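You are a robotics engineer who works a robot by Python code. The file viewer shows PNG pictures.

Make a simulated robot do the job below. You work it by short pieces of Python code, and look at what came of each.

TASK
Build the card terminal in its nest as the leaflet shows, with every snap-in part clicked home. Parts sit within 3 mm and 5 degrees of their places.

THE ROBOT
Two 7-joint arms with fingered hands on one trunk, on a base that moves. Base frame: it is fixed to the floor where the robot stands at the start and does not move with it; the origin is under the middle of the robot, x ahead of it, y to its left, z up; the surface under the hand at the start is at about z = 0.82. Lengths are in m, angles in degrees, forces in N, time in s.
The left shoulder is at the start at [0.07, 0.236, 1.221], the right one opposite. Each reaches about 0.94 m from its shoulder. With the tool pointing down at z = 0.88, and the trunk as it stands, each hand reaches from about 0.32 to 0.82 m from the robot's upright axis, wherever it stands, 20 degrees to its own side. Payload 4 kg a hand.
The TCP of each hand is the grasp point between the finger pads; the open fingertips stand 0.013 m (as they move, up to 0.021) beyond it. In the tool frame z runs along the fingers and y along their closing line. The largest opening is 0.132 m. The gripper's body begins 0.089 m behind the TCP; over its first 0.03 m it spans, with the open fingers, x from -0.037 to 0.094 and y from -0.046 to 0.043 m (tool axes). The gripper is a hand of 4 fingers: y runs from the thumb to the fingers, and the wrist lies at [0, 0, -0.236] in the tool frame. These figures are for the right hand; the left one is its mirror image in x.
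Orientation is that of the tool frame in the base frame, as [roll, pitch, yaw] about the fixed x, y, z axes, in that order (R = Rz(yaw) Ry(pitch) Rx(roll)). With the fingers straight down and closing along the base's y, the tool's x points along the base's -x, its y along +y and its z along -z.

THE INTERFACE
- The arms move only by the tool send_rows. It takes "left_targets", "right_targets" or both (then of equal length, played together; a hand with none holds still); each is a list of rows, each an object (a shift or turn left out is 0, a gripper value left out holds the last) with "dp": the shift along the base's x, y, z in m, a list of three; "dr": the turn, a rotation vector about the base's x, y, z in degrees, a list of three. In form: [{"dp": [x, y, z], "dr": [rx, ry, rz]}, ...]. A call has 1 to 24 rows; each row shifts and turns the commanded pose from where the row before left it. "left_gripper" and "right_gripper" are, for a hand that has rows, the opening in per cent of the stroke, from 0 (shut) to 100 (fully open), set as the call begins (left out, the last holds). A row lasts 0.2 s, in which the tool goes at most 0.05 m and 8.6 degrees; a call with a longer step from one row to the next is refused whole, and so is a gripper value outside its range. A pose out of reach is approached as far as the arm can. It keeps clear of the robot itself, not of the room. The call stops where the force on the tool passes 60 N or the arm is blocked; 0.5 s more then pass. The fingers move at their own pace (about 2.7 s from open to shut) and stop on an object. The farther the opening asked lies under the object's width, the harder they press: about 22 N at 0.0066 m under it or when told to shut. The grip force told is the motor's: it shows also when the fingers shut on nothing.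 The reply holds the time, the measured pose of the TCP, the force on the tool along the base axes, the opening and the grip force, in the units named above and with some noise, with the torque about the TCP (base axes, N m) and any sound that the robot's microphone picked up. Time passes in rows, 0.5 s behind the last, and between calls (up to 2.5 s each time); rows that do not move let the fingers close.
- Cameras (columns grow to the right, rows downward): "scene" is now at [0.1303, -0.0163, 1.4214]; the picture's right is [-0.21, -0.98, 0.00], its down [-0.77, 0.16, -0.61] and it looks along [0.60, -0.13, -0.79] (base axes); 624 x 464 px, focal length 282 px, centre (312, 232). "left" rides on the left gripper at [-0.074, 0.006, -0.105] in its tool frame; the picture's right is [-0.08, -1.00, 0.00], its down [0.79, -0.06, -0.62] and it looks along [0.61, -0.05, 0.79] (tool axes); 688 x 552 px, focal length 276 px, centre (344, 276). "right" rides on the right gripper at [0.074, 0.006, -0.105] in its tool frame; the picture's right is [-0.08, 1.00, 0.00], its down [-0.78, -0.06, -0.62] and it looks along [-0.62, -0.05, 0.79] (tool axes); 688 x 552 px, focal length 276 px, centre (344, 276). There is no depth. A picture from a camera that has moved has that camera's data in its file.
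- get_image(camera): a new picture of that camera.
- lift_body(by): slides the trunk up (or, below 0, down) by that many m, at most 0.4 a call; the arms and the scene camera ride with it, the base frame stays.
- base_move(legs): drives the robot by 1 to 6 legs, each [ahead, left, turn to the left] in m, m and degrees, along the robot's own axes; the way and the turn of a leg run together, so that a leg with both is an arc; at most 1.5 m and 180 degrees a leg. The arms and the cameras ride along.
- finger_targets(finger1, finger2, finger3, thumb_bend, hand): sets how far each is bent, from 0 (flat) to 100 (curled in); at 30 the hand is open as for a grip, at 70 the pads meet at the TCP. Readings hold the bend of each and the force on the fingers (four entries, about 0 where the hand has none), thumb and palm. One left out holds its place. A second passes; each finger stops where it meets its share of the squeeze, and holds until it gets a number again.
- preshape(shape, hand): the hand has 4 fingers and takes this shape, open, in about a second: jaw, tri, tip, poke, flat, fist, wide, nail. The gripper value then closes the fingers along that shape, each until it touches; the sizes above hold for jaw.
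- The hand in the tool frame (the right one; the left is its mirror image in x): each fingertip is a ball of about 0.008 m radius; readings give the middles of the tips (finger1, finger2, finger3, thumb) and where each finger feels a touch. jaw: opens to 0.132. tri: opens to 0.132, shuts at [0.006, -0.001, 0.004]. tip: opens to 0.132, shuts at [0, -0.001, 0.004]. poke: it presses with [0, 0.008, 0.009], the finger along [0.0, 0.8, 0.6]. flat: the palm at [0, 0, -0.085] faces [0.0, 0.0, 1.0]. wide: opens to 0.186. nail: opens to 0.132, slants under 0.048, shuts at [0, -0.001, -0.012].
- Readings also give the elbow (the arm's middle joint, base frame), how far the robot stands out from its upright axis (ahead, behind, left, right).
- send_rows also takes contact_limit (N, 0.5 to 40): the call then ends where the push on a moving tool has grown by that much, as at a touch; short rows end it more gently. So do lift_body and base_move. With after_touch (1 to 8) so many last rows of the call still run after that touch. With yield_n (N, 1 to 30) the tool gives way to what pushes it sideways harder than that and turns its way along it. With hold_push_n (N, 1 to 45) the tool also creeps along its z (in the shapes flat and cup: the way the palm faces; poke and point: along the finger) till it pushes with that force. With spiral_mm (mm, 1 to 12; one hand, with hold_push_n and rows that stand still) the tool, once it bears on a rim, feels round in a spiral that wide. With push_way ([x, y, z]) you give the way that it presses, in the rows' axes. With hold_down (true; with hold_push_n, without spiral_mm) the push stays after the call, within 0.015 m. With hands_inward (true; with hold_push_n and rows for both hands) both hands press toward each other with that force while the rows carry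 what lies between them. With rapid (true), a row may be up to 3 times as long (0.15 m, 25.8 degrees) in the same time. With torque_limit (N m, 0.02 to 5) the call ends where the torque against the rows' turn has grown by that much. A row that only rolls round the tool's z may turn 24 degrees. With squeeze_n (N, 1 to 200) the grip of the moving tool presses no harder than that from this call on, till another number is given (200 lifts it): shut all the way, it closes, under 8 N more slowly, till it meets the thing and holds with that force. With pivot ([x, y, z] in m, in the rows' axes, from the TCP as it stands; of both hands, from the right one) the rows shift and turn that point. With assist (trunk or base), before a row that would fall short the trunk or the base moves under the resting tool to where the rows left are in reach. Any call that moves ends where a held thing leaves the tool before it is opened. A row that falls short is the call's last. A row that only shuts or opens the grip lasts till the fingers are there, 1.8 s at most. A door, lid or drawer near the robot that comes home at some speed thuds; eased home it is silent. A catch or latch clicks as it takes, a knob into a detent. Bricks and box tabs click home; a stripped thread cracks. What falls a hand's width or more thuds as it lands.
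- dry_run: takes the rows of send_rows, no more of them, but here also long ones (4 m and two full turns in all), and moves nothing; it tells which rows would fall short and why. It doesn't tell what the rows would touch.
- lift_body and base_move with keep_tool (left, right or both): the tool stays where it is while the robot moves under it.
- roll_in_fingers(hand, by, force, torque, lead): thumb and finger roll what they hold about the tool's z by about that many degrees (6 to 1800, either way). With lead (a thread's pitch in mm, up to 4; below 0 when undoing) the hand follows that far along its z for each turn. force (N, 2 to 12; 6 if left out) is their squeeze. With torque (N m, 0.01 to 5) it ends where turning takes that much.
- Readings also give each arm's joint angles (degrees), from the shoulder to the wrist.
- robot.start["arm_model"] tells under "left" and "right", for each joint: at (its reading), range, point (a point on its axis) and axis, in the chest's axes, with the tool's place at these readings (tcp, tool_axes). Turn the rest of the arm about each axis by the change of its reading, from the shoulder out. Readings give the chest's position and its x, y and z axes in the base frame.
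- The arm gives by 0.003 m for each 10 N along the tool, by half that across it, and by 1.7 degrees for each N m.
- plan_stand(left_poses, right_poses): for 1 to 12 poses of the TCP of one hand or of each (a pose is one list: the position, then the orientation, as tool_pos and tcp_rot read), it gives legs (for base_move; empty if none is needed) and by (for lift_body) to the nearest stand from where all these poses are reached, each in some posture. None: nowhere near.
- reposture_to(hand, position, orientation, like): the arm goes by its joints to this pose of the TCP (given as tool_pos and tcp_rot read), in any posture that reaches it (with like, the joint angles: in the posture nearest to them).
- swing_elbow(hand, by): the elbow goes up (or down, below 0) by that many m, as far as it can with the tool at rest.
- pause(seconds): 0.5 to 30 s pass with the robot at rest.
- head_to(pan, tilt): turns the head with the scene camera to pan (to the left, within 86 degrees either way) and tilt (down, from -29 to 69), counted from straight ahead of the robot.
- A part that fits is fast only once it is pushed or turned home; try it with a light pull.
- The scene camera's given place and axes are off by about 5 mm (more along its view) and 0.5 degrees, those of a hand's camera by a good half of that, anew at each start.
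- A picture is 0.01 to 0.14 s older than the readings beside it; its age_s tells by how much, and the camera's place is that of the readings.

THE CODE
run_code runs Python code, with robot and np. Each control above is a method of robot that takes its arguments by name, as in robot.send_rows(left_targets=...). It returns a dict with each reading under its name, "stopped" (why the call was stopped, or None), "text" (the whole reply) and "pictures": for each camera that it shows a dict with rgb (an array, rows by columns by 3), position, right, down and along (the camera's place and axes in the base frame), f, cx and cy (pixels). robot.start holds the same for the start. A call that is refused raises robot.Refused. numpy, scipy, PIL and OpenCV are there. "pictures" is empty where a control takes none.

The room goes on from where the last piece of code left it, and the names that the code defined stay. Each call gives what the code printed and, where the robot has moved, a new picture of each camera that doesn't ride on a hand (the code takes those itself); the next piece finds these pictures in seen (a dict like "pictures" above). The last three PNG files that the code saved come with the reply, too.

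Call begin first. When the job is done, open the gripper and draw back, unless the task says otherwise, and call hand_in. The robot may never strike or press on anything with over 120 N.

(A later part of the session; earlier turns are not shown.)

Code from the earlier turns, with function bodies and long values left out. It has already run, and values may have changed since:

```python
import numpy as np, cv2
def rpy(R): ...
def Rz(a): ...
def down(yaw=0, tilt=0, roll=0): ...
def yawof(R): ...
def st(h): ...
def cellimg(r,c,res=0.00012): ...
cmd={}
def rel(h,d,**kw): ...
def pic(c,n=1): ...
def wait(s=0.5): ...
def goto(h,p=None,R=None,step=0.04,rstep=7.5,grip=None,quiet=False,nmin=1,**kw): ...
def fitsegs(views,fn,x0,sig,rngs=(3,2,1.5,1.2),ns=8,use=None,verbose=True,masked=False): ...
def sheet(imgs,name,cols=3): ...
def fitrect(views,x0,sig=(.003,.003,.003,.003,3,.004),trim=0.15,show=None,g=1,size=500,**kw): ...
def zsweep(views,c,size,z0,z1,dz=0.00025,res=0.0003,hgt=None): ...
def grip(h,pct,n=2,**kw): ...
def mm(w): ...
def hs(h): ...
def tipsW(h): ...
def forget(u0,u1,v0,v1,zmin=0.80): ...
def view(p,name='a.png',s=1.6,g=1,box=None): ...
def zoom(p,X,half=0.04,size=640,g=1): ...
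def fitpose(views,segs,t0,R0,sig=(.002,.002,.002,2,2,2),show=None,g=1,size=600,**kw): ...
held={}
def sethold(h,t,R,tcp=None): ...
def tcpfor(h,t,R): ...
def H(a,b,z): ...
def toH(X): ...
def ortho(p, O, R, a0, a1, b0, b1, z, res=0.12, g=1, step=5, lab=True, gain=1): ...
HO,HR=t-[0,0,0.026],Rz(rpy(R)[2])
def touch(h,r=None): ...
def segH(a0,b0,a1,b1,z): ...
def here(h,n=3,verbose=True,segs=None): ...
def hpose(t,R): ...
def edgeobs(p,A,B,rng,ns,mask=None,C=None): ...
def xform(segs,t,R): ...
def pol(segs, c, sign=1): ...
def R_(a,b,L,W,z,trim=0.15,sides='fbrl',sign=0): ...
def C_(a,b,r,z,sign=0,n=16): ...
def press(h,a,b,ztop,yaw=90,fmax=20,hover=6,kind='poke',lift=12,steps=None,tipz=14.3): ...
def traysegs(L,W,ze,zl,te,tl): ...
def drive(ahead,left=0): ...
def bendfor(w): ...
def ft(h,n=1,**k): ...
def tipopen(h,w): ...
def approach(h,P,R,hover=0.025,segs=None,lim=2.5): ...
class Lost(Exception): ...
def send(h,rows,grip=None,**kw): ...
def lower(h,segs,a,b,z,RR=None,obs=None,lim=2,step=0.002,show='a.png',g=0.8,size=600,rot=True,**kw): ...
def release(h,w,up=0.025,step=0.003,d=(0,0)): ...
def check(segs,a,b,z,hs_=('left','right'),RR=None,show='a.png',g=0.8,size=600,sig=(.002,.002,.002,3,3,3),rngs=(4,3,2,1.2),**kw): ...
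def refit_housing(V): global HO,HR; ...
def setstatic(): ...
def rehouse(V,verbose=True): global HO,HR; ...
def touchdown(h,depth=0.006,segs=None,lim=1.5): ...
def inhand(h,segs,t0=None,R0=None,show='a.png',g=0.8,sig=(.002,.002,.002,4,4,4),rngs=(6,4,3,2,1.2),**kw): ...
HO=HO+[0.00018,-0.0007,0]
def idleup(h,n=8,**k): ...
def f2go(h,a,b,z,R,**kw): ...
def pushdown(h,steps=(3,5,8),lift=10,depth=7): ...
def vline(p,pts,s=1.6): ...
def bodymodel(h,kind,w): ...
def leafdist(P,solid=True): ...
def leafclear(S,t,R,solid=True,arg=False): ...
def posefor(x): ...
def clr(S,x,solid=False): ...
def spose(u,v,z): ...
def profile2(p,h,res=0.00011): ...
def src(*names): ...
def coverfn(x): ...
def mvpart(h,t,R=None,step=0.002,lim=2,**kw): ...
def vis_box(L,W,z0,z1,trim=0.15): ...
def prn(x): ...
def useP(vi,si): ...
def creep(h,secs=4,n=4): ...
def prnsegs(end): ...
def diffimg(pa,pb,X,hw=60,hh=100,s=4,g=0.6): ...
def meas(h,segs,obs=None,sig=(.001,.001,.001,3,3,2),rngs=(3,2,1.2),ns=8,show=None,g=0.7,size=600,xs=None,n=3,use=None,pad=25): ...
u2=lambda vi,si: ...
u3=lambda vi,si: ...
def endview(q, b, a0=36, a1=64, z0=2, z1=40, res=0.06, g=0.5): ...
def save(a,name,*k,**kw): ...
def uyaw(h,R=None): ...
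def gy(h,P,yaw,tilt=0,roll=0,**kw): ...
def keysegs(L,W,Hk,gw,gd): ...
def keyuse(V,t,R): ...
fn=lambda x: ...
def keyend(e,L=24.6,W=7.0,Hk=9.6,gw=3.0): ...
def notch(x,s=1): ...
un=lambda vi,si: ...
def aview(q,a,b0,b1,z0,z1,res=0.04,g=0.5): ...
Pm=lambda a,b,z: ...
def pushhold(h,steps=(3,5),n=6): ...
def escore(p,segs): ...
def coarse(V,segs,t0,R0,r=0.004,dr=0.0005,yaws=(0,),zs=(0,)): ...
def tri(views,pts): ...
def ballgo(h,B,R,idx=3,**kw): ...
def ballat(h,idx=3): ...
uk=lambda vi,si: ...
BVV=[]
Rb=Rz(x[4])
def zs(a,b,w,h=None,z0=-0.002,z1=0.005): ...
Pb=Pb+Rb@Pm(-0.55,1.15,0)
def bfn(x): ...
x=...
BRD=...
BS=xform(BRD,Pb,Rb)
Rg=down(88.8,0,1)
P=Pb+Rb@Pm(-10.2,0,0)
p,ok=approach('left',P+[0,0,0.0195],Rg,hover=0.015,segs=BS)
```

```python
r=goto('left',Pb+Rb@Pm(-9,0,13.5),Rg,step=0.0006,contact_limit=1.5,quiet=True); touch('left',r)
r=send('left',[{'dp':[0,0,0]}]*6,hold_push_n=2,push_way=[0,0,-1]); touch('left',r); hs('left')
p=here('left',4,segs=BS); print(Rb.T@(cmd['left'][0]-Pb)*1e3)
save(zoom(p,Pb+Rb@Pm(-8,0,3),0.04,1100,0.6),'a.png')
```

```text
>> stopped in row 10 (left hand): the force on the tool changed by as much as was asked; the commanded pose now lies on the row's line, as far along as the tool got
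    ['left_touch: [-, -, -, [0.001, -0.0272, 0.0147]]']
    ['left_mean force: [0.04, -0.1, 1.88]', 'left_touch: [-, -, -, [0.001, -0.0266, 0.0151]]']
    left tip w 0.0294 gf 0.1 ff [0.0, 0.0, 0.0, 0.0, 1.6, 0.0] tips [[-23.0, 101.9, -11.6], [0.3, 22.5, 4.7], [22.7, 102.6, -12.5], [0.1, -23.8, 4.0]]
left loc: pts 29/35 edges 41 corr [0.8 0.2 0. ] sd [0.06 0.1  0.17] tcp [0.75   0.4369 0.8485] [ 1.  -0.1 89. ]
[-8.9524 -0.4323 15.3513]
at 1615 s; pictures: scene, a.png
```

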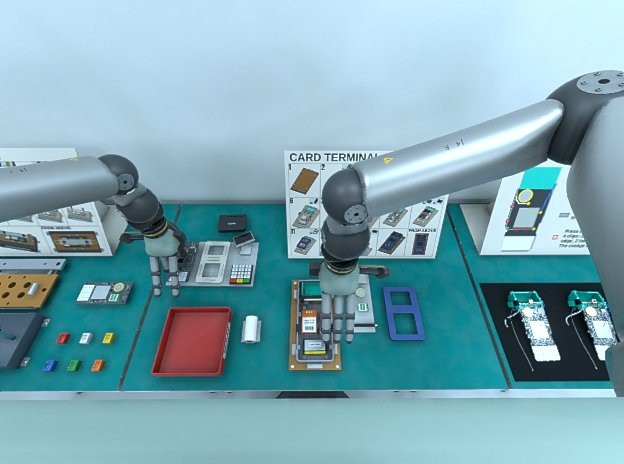

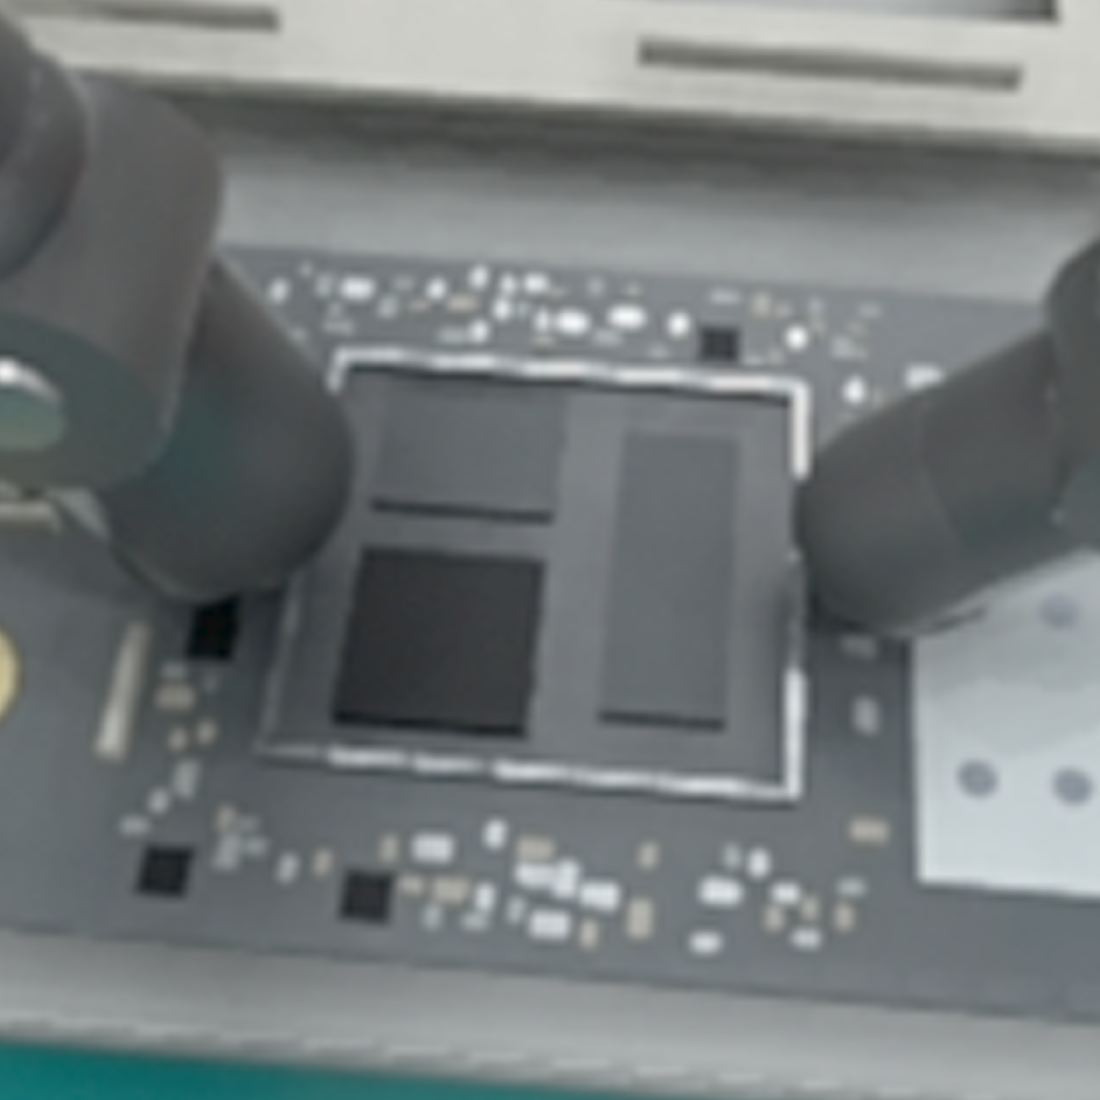

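```python
r=rel('left',[0,0,0.002],step=0.001,quiet=True)
grip('left',mm(24),3); hs('left')
Rg=down(88.8,0,-0.5)
r=goto('left',Pb+Rb@Pm(-9.3,0,17),Rg,step=0.001,quiet=True); p=here('left',3,segs=BS)
r=goto('left',Pb+Rb@Pm(-9.3,0,13.5),Rg,step=0.0006,contact_limit=1.5,quiet=True); touch('left',r)
r=send('left',[{'dp':[0,0,0]}]*6,hold_push_n=3,push_way=[0,0,-1]); touch('left',r); hs('left')
p=here('left',4,segs=BS); print(Rb.T@(cmd['left'][0]-Pb)*1e3)
save(zoom(p,Pb+Rb@Pm(-8,0,3),0.04,1000,0.6),'a.png')
```

```text
left tip w 0.0222 gf 0.0 ff [0.1, 0.0, 0.0, 0.0, 0.0, 0.0] tips [[-23.9, 97.2, -7.5], [0.2, 19.2, 6.1], [23.3, 100.9, -9.7], [-0.5, -21.2, 4.2]]
left loc: pts 24/32 edges 37 corr [ 0.2 -0.9  0.3] sd [0.06 0.11 0.17] tcp [0.7493 0.4374 0.8493] [-0.5   0.4  88.91]
   >> stopped in row 4 (left hand): the force on the tool changed by as much as was asked; the commanded pose now lies on the row's line, as far along as the tool got
    ['left_touch: [-, -, -, [-0.0002, -0.0198, 0.0122]]']
    ['left_mean force: [-0.27, 0.41, 2.74]', 'left_touch: [-, [0.0007, 0.0186, 0.0134], -, [0.0004, -0.0205, 0.0126]]']
    left tip w 0.0233 gf 0.1 ff [0.1, 1.8, 0.0, 0.0, 1.2, 0.1] tips [[-23.2, 103.1, -12.3], [-0.5, 19.8, 5.0], [23.3, 100.9, -9.7], [-0.5, -21.2, 3.6]]
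left loc: pts 25/32 edges 41 corr [-0.7  0.5  0.2] sd [0.06 0.11 0.18] tcp [0.7494 0.4378 0.8479] [-0.49 -0.   88.91]
[-9.616   0.4454 14.7663]
at 1621 s; pictures: scene, a.png
```

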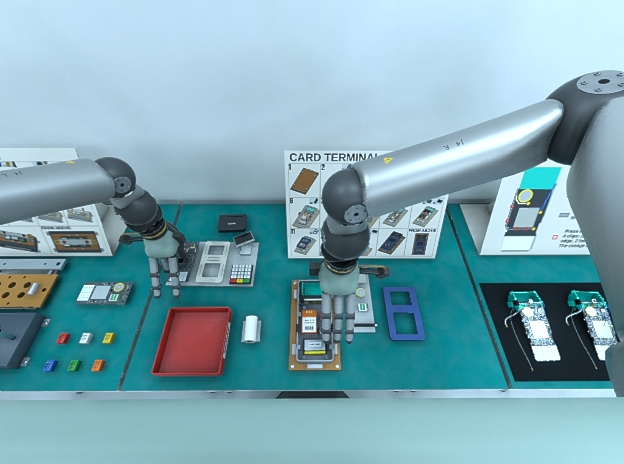

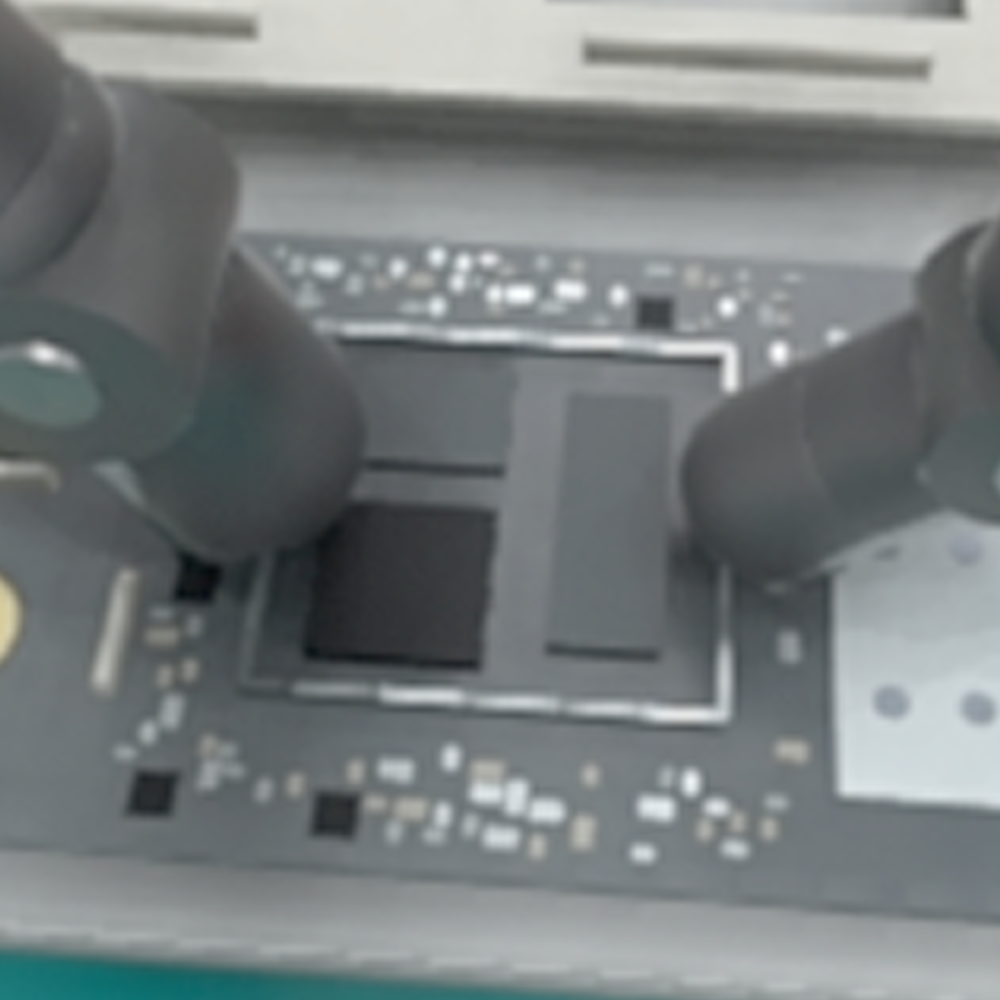

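```python
r=send('left',[{'dp':[0,0,0]}]*8,0,hold_push_n=2,push_way=[0,0,-1],squeeze_n=5); touch('left',r); hs('left')
p=here('left',4); print(Rb.T@(cmd['left'][0]-Pb)*1e3)
t,Rk=fitpose([p],BRD,Pb,Rb,sig=(.002,.002,.0005,1,1,2),rngs=(4,3,2,1.2),ns=5)
save(zoom(p,Pb+Rb@Pm(-8,0,3),0.04,1000,0.6),'a.png')
```

```text
['left_mean force: [-0.53, 0.25, 2.54]', 'left_touch: [-, [0.0004, 0.0163, 0.0139], -, [-0.0017, -0.0209, 0.0142]]']
    left tip w 0.0167 gf 5.1 ff [0.0, 6.9, 0.0, 0.1, 5.5, 0.0] tips [[-22.9, 83.3, 0.9], [-0.1, 17.6, 5.2], [22.7, 86.5, 0.3], [0.3, -19.5, 4.4]]
left loc: pts 27/33 edges 0 corr [-1.3  0.4  0.1] sd [0.09 0.17 0.3 ] tcp [0.7486 0.4376 0.8487] [-0.6  0.1 88.9]
[-10.4325   0.2003  15.5408]
pose [0.7591 0.437  0.833 ] [-0.68  0.03 -1.3 ] moved [ 0.13 -0.1  -0.12] [-0.68  0.04 -0.08]
at 1624 s; pictures: scene, a.png
```

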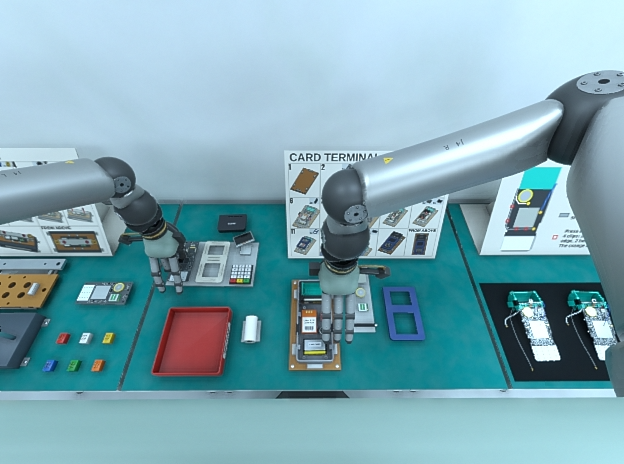

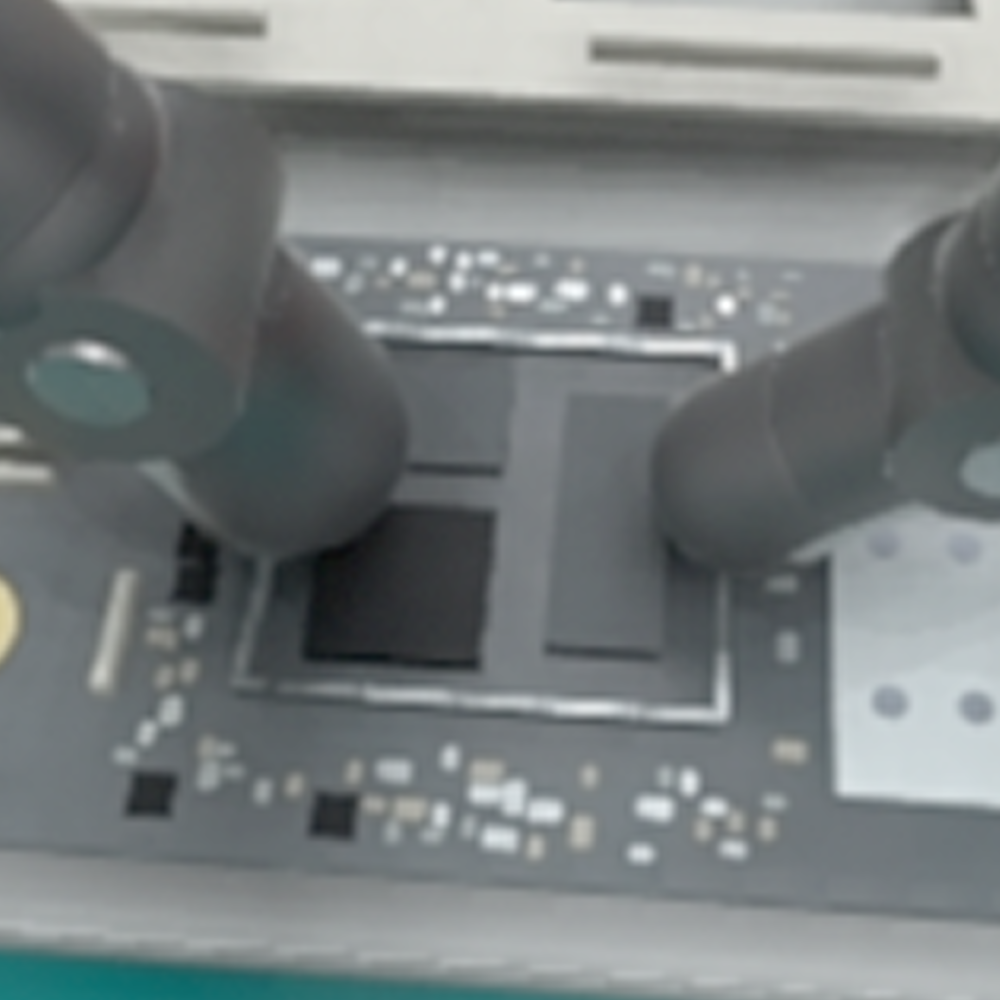

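```python
sethold('left',t,Rk); forget(0.69,0.828,0.402,0.472,zmin=0.828)
print(held['left'][0]*1e3)
r=rel('left',[0,0,0.0035],step=0.0007,quiet=True); r=wait(1); touch('left',r); hs('left')
V,t,Rk=meas('left',BRD,ns=5,sig=(.001,.001,.002,3,3,2),rngs=(4,3,2,1.2),n=5); print(held['left'][0]*1e3); pa=V[0]
r=wait(5); touch('left',r); hs('left')
V,t,Rk=meas('left',BRD,ns=5,sig=(.001,.001,.002,3,3,2),rngs=(4,3,2,1.2),n=5); print(held['left'][0]*1e3)
sheet(diffimg(pa,V[0],t,170,90,2.7),'a.png',1)
```

```text
[  0.2905 -10.395   15.7705]
    ['left_mean force: [-0.1, -0.07, -0.27]', 'left_touch: [-, [0.0, 0.0164, 0.0144], -, [-0.0009, -0.0211, 0.0151]]']
    left tip w 0.0168 gf 5.0 ff [0.0, 5.7, 0.0, 0.0, 5.0, 0.0] tips [[-22.8, 81.6, 1.1], [0.4, 16.7, 5.1], [22.7, 86.5, 0.3], [0.3, -19.5, 4.4]]
   part H [172.76 367.6    6.25] rpy [-0.04  0.26 -1.57] | slip [ 0.03  0.03 -0.21] [ 0.5  0.1 -0. ] | tcp [162.2 368.1  22.1] ff [0.0, 5.6, 0.1, 0.0, 5.1, 0.1]
[  0.2603 -10.4218  15.9759]
    ['left_mean force: [0.09, -0.06, -0.32]', 'left_touch: [-, [-0.0004, 0.0162, 0.0143], -, [-0.0009, -0.0207, 0.0153]]']
    left tip w 0.0168 gf 4.8 ff [0.0, 5.7, 0.0, 0.0, 5.1, 0.0] tips [[-22.8, 81.6, 1.1], [0.4, 16.7, 5.1], [22.7, 86.5, 0.3], [0.3, -19.5, 4.4]]
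   part H [172.13 367.55   6.3 ] rpy [-0.01  0.26 -1.57] | slip [-0.    0.   -0.01] [ 0. -0. -0.] | tcp [161.6 368.1  22.2] ff [0.0, 5.7, 0.1, 0.0, 5.0, 0.1]
[  0.259  -10.4193  15.9832]
at 1632 s; pictures: scene, a.png
```

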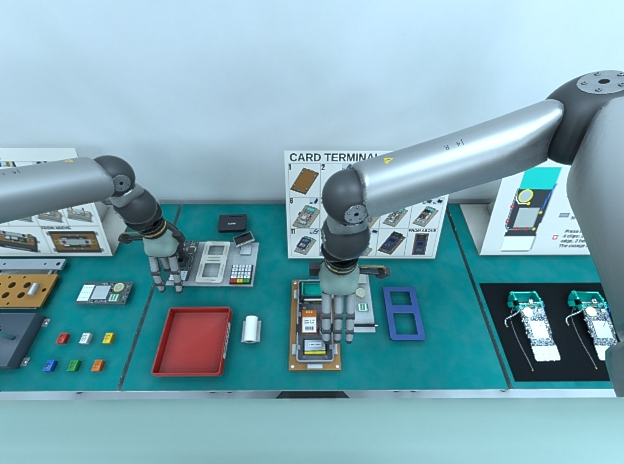

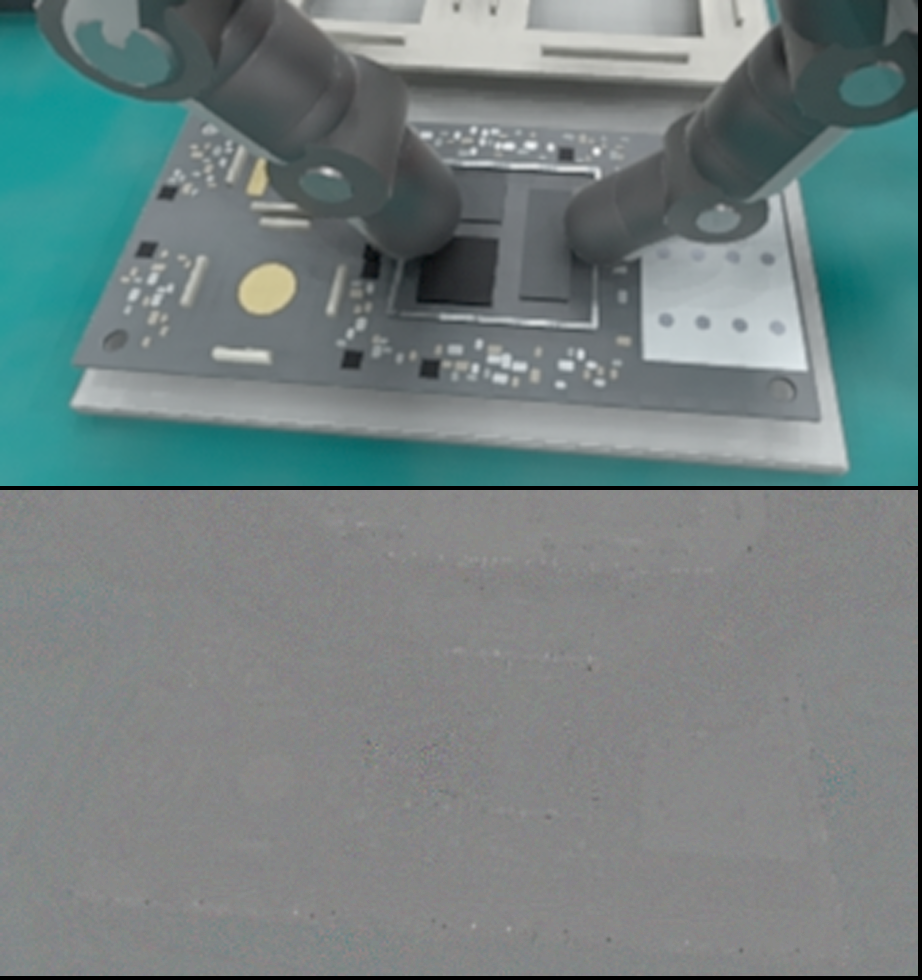

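```python
ps=pic('scene',2); pl=pic('left',2); pr=pic('right',2)
from PIL import Image
def up(a,k=2): return np.array(Image.fromarray(a).resize((a.shape[1]*k,a.shape[0]*k),Image.LANCZOS))
save(up(ps['rgb']),'a.png') if False else None
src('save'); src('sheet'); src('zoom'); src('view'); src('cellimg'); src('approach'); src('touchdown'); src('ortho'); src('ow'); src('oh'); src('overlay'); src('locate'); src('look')
hs('left'); st('left'); st('right')
```

```text
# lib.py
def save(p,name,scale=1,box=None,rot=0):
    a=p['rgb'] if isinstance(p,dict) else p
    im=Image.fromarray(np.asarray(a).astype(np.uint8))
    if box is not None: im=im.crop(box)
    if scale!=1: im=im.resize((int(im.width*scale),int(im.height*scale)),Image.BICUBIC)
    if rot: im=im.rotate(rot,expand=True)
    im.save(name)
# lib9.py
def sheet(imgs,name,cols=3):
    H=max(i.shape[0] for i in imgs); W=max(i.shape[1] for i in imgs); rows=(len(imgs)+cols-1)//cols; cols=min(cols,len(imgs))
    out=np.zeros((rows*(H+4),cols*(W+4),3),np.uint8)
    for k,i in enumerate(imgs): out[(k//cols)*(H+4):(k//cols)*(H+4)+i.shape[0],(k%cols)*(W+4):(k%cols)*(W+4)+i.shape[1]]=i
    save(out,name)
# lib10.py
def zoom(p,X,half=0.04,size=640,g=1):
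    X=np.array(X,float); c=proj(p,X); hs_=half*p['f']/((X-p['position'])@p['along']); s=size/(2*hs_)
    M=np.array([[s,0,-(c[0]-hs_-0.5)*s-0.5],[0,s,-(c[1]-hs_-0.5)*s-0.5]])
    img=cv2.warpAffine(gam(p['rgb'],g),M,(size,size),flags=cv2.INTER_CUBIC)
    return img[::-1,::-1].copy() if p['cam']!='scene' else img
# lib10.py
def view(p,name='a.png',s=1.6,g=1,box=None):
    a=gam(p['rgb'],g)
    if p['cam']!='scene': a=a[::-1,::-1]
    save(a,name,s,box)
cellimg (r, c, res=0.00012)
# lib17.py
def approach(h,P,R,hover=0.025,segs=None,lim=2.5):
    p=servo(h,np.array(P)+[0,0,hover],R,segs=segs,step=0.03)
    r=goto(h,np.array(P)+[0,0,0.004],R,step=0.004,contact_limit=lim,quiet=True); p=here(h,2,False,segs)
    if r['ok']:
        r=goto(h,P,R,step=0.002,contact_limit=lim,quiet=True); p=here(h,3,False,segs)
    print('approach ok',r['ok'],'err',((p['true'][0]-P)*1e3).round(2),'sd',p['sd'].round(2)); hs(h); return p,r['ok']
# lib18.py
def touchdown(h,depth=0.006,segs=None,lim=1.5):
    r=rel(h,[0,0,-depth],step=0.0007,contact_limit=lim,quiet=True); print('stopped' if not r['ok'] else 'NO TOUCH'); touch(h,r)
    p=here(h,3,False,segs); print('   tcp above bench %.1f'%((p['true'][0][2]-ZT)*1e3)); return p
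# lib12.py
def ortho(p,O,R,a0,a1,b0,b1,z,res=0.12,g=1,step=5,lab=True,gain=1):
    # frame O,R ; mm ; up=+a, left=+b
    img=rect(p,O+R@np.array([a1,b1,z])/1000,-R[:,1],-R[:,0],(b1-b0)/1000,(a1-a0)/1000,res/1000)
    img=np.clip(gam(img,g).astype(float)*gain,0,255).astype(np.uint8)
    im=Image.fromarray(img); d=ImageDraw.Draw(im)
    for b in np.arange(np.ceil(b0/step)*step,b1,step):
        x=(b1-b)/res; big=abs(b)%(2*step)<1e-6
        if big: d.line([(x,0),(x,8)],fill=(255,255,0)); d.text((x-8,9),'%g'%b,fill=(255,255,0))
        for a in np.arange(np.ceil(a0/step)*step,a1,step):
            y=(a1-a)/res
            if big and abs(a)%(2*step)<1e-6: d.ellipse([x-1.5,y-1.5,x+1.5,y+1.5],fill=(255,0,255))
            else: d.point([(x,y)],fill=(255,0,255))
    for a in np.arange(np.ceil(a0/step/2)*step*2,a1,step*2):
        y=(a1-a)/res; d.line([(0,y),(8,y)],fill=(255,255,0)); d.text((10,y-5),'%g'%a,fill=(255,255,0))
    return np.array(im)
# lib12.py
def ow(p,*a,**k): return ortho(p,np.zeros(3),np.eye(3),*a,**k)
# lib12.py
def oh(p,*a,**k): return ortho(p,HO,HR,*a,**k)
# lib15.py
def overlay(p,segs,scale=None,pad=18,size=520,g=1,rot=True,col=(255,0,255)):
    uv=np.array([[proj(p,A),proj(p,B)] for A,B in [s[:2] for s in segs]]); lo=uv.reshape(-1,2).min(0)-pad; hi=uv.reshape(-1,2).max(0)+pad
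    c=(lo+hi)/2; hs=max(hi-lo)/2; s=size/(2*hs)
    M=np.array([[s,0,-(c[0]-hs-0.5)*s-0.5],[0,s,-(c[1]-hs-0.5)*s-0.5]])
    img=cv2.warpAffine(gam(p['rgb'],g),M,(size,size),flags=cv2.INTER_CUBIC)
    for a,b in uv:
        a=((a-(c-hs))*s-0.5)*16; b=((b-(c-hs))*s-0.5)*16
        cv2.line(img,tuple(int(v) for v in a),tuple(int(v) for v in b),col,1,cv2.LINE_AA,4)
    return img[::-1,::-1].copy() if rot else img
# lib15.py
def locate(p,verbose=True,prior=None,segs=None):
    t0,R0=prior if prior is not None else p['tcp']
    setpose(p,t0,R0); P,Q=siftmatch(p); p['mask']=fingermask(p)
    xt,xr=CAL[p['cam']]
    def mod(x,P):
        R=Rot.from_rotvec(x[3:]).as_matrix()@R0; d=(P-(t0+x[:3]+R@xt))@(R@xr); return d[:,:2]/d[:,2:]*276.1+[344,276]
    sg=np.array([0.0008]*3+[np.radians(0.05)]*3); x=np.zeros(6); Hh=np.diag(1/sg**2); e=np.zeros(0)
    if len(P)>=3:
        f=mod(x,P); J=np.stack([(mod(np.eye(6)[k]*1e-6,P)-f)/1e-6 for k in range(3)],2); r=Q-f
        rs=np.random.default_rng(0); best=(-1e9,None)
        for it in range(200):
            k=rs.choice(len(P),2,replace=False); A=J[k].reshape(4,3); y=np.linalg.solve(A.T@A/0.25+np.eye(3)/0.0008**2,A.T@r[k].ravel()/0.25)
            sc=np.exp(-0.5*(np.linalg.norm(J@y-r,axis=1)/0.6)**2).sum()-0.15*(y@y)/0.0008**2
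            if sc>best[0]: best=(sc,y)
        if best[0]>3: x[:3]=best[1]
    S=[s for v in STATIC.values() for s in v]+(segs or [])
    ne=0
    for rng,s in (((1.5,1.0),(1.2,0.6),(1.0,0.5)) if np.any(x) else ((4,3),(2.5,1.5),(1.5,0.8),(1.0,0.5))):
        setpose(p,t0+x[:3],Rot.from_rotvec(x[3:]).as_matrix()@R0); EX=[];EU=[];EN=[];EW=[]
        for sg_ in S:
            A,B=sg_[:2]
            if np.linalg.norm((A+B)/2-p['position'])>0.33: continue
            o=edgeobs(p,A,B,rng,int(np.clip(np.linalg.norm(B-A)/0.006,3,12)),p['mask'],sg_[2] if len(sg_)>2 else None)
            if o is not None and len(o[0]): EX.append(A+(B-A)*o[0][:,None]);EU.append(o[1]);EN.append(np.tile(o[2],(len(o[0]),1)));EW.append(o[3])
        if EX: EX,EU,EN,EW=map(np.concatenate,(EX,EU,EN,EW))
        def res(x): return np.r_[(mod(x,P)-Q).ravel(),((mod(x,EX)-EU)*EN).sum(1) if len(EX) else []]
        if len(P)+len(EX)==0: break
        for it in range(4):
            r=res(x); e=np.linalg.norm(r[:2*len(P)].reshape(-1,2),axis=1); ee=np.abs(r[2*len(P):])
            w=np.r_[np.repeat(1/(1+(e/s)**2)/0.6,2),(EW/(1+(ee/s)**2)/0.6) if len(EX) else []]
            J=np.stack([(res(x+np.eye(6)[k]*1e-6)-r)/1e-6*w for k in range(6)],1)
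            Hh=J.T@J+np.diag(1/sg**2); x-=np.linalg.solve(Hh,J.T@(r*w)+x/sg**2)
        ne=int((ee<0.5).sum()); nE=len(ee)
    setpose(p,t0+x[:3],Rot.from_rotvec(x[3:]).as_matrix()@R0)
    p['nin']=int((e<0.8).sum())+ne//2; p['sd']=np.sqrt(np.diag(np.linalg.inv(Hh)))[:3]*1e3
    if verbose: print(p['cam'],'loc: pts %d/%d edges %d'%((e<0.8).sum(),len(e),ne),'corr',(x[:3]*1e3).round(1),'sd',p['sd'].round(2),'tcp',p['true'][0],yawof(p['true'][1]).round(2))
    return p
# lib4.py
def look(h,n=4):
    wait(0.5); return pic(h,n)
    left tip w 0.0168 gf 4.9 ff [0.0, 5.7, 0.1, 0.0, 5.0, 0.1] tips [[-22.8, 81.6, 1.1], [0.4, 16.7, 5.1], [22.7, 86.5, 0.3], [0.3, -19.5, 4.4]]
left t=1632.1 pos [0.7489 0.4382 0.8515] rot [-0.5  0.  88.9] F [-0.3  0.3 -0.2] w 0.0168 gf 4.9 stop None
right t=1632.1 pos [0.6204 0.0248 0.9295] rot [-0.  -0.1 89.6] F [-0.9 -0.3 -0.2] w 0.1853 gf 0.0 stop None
at 1632 s; pictures: none, as the robot has not moved
```

```python
view(ps,'a.png',2.2); view(pl,'b.png',1.8,0.7); sheet([cellimg(1,1),cellimg(1,2)],'c.png')
```

```text
at 1632 s; pictures: a.png, b.png, c.png
```

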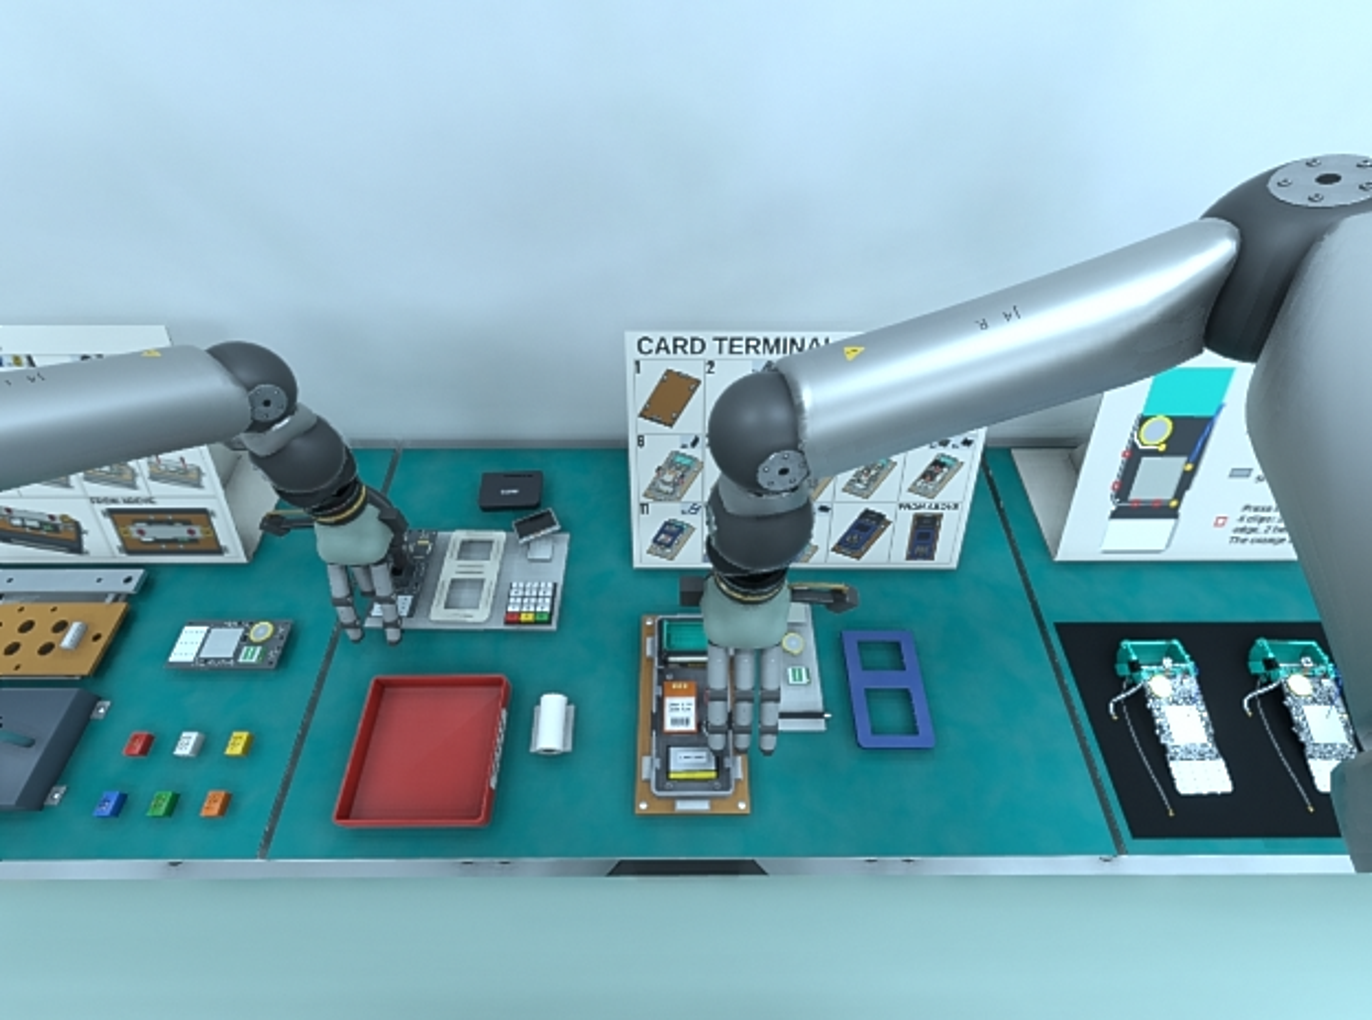

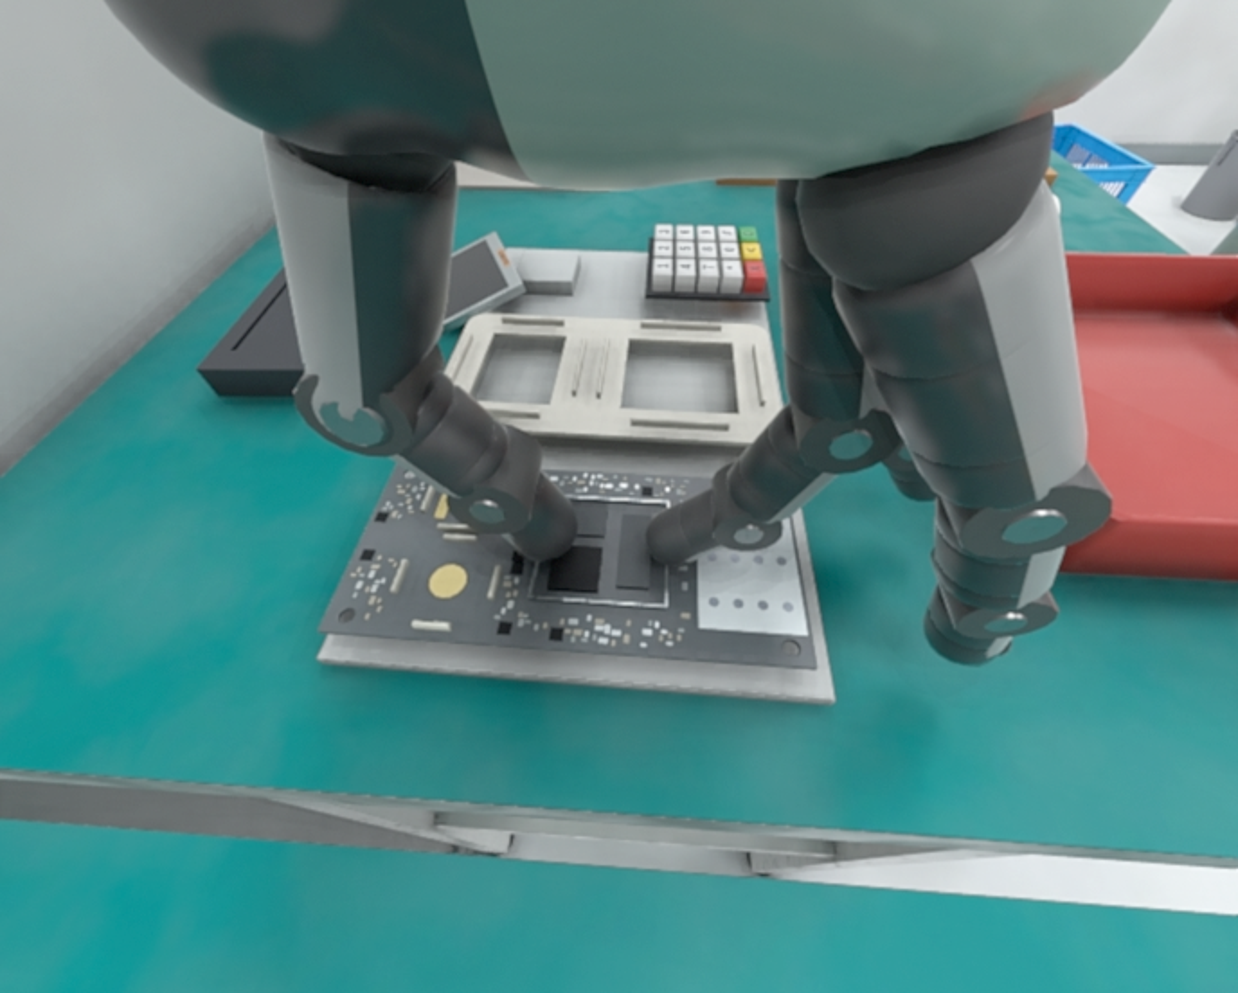

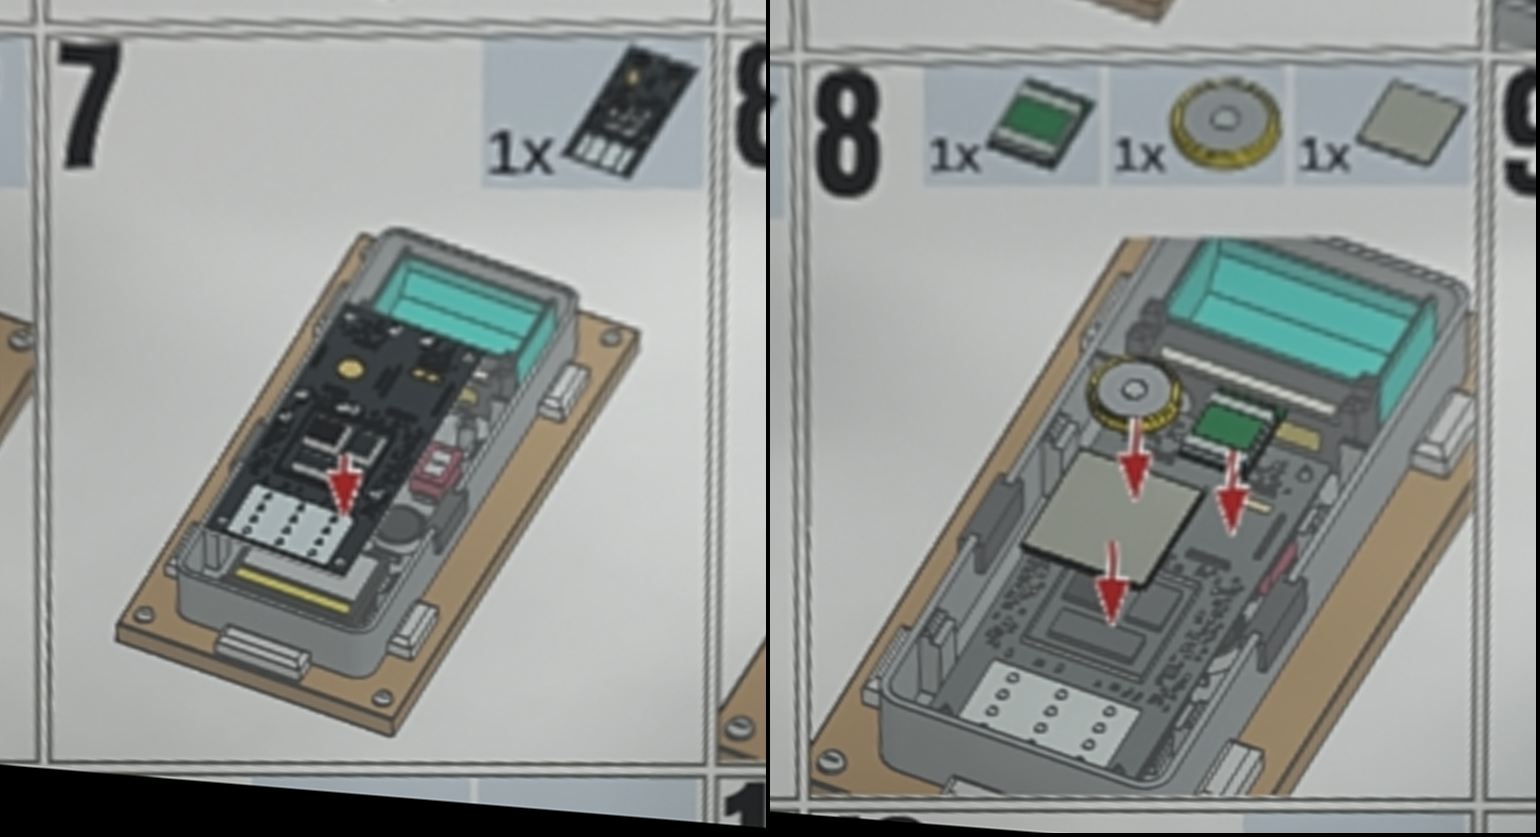

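```python
goto('right',H(-30,-115,70),HR@down(90),step=0.02)
V,t,R=meas('left',BRD)
print(t)
rows=[{'dp':[0,0,0.004]},{'dp':[0,0,-0.004]},{'dp':[0,0,0]},{'dp':[0,-0.008,0]},{'dp':[0,0.008,0]},{'dp':[0,0,0]},{'dp':[-0.008,0,0]},{'dp':[0.008,0,0]},{'dp':[0,0,0]}]
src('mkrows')
for k in range(2):
    rel('left',[0,0,0.004],quiet=True); rel('left',[0,-0.008,0],quiet=True); rel('left',[-0.008,0.008,0],quiet=True); rel('left',[0.008,0,-0.004],quiet=True)
    V,t,R=meas('left',BRD,show='a.png'); print(t, held['left'][0]*1e3); hs('left')
```

```text
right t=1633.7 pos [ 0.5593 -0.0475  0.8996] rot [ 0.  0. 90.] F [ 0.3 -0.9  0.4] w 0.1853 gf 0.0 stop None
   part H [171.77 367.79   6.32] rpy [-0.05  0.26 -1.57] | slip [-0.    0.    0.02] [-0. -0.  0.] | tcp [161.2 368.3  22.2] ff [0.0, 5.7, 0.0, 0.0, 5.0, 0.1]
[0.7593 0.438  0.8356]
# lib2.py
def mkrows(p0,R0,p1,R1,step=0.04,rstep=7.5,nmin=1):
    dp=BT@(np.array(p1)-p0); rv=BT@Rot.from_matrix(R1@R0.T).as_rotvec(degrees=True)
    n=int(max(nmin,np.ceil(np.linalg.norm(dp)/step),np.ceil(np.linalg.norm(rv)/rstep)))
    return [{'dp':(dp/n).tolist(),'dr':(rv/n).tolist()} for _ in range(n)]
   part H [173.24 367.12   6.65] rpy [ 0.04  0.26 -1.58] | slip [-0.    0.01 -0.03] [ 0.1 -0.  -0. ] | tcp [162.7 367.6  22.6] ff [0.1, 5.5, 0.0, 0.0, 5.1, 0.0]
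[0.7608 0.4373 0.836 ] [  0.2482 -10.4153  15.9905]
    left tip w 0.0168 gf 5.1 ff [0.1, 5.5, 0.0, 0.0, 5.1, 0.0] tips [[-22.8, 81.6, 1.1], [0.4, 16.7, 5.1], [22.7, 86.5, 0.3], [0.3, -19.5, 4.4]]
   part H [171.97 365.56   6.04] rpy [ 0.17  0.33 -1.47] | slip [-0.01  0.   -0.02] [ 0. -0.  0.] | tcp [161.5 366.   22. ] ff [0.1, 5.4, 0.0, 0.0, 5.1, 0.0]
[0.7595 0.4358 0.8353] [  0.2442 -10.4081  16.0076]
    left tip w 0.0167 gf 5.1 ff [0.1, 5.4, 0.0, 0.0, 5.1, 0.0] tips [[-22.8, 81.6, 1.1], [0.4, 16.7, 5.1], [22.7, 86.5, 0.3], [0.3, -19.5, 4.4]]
at 1640 s; pictures: scene, a.png
```

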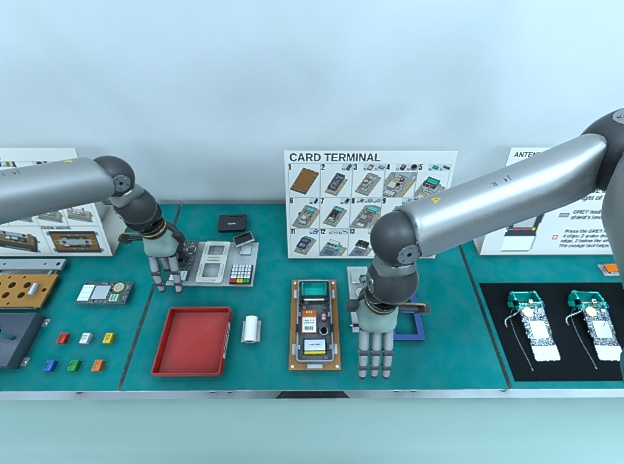

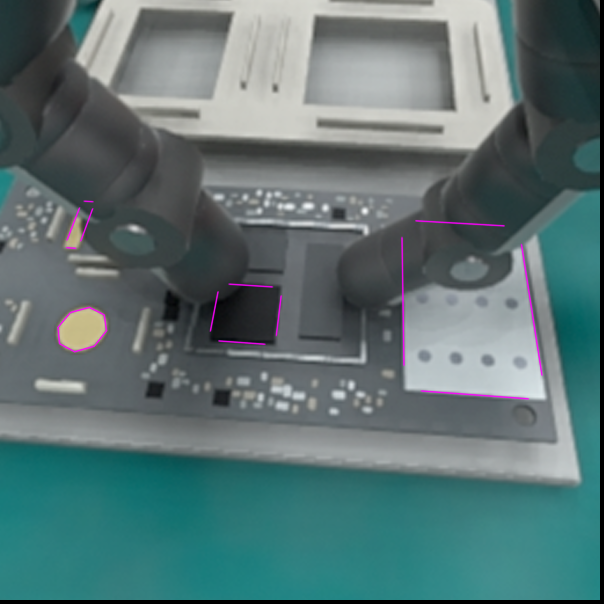

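```python
Rl=cmd['left'][1]
r=goto('left',[0.748,0.436,0.873],Rl,step=0.003); hs('left')
r=goto('left',[0.705,0.33,0.874],Rl,step=0.006); hs('left')
V,t,R=meas('left',BRD,show='a.png'); print(held['left'][0]*1e3)
```

```text
left t=1641.9 pos [0.7488 0.4372 0.8723] rot [-0.5 -0.  89.1] F [ 0.5  0.5 -0.5] w 0.0167 gf 5.4 stop None
    left tip w 0.0167 gf 5.4 ff [0.1, 5.5, 0.1, 0.1, 5.2, 0.0] tips [[-22.8, 81.6, 1.1], [0.4, 16.7, 5.1], [22.7, 86.5, 0.3], [0.3, -19.5, 4.4]]
left t=1646.2 pos [0.705  0.3316 0.8763] rot [-0.4 -0.1 89. ] F [-1.   0.2 -0.1] w 0.0167 gf 4.7 stop None
    left tip w 0.0167 gf 4.7 ff [0.0, 5.3, 0.1, 0.0, 5.0, 0.0] tips [[-22.8, 81.6, 1.1], [0.4, 16.7, 5.1], [23.2, 87.9, -0.6], [0.3, -19.5, 4.4]]
   part H [127.6  261.34  30.57] rpy [ 0.1   0.39 -1.39] | slip [ 0.01 -0.   -0.  ] [-0.1  0.1 -0. ] | tcp [117.1 261.8  46.5] ff [0.0, 5.3, 0.0, 0.0, 5.0, 0.0]
[  0.2448 -10.4217  16.0078]
at 1647 s; pictures: scene, a.png
```

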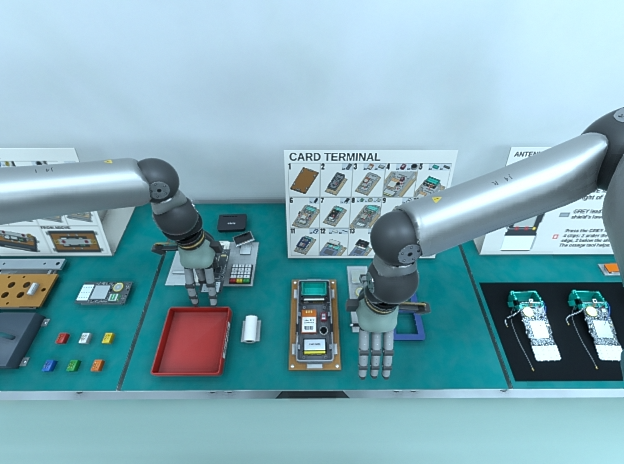

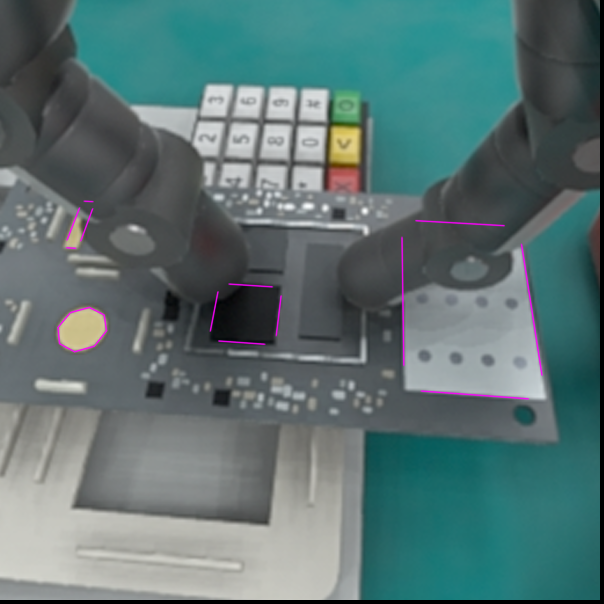

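```python
r=goto('left',[0.66,0.19,0.882],Rl,step=0.007); hs('left')
P,Rt=tcpfor('left',H(-29.5,0,37),HR)
print(toH(P),yawof(Rt))
r=goto('left',P,Rt,step=0.007); hs('left')
V=[here('left',3),here('right',3)]; rehouse(V); print(HO,rpy(HR))
V,t,R=meas('left',BRD,obs='right',show='a.png'); view(V[0],'b.png',1.8,0.7); view(V[1],'c.png',1.8,0.7)
```

```text
left t=1652.1 pos [0.6597 0.1891 0.8805] rot [-0.4 -0.1 89. ] F [-0.1  0.8 -0.2] w 0.0167 gf 5.0 stop None
    left tip w 0.0167 gf 5.0 ff [0.1, 5.2, 0.0, 0.1, 5.0, 0.0] tips [[-22.8, 81.6, 1.1], [0.4, 16.7, 5.1], [23.1, 88.6, -1.3], [0.3, -19.5, 4.4]]
[-40.142    0.1995  52.8628] [-0.7889  0.0022 90.4911]
left t=1657.5 pos [0.5487 0.0693 0.8823] rot [-0.7  0.2 90.4] F [ 0.6 -0.1 -0.7] w 0.0167 gf 5.2 stop None
    left tip w 0.0167 gf 5.2 ff [0.0, 5.0, 0.0, 0.0, 4.8, 0.0] tips [[-22.8, 81.6, 1.1], [0.4, 16.7, 5.1], [23.1, 88.6, -1.3], [0.3, -19.5, 4.4]]
left loc: pts 114/134 edges 83 corr [ 0.3  1.  -1.1] sd [0.09 0.07 0.11] tcp [0.5491 0.0703 0.8812] [-0.75  0.22 90.46]
right loc: pts 102/119 edges 108 corr [0.6 0.5 0.6] sd [0.11 0.11 0.13] tcp [ 0.5595 -0.0473  0.8996] [-0.07 -0.02 90.03]
pose [0.5895 0.0696 0.8293] [0.   0.   0.22] moved [0.44 0.09 0.  ] [ 0.    0.   -0.03]
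[0.5895 0.0696 0.8293] [0.     0.     0.2157]
   part H [-29.46   0.58  35.83] rpy [-0.17 -0.39  0.18] | slip [ 0.07 -0.19 -0.36] [ 0.  -0.5  0.2] | tcp [-40.1   1.   52.1] ff [0.0, 5.0, 0.1, 0.0, 4.9, 0.0]
at 1660 s; pictures: scene, a.png, b.png, c.png
```

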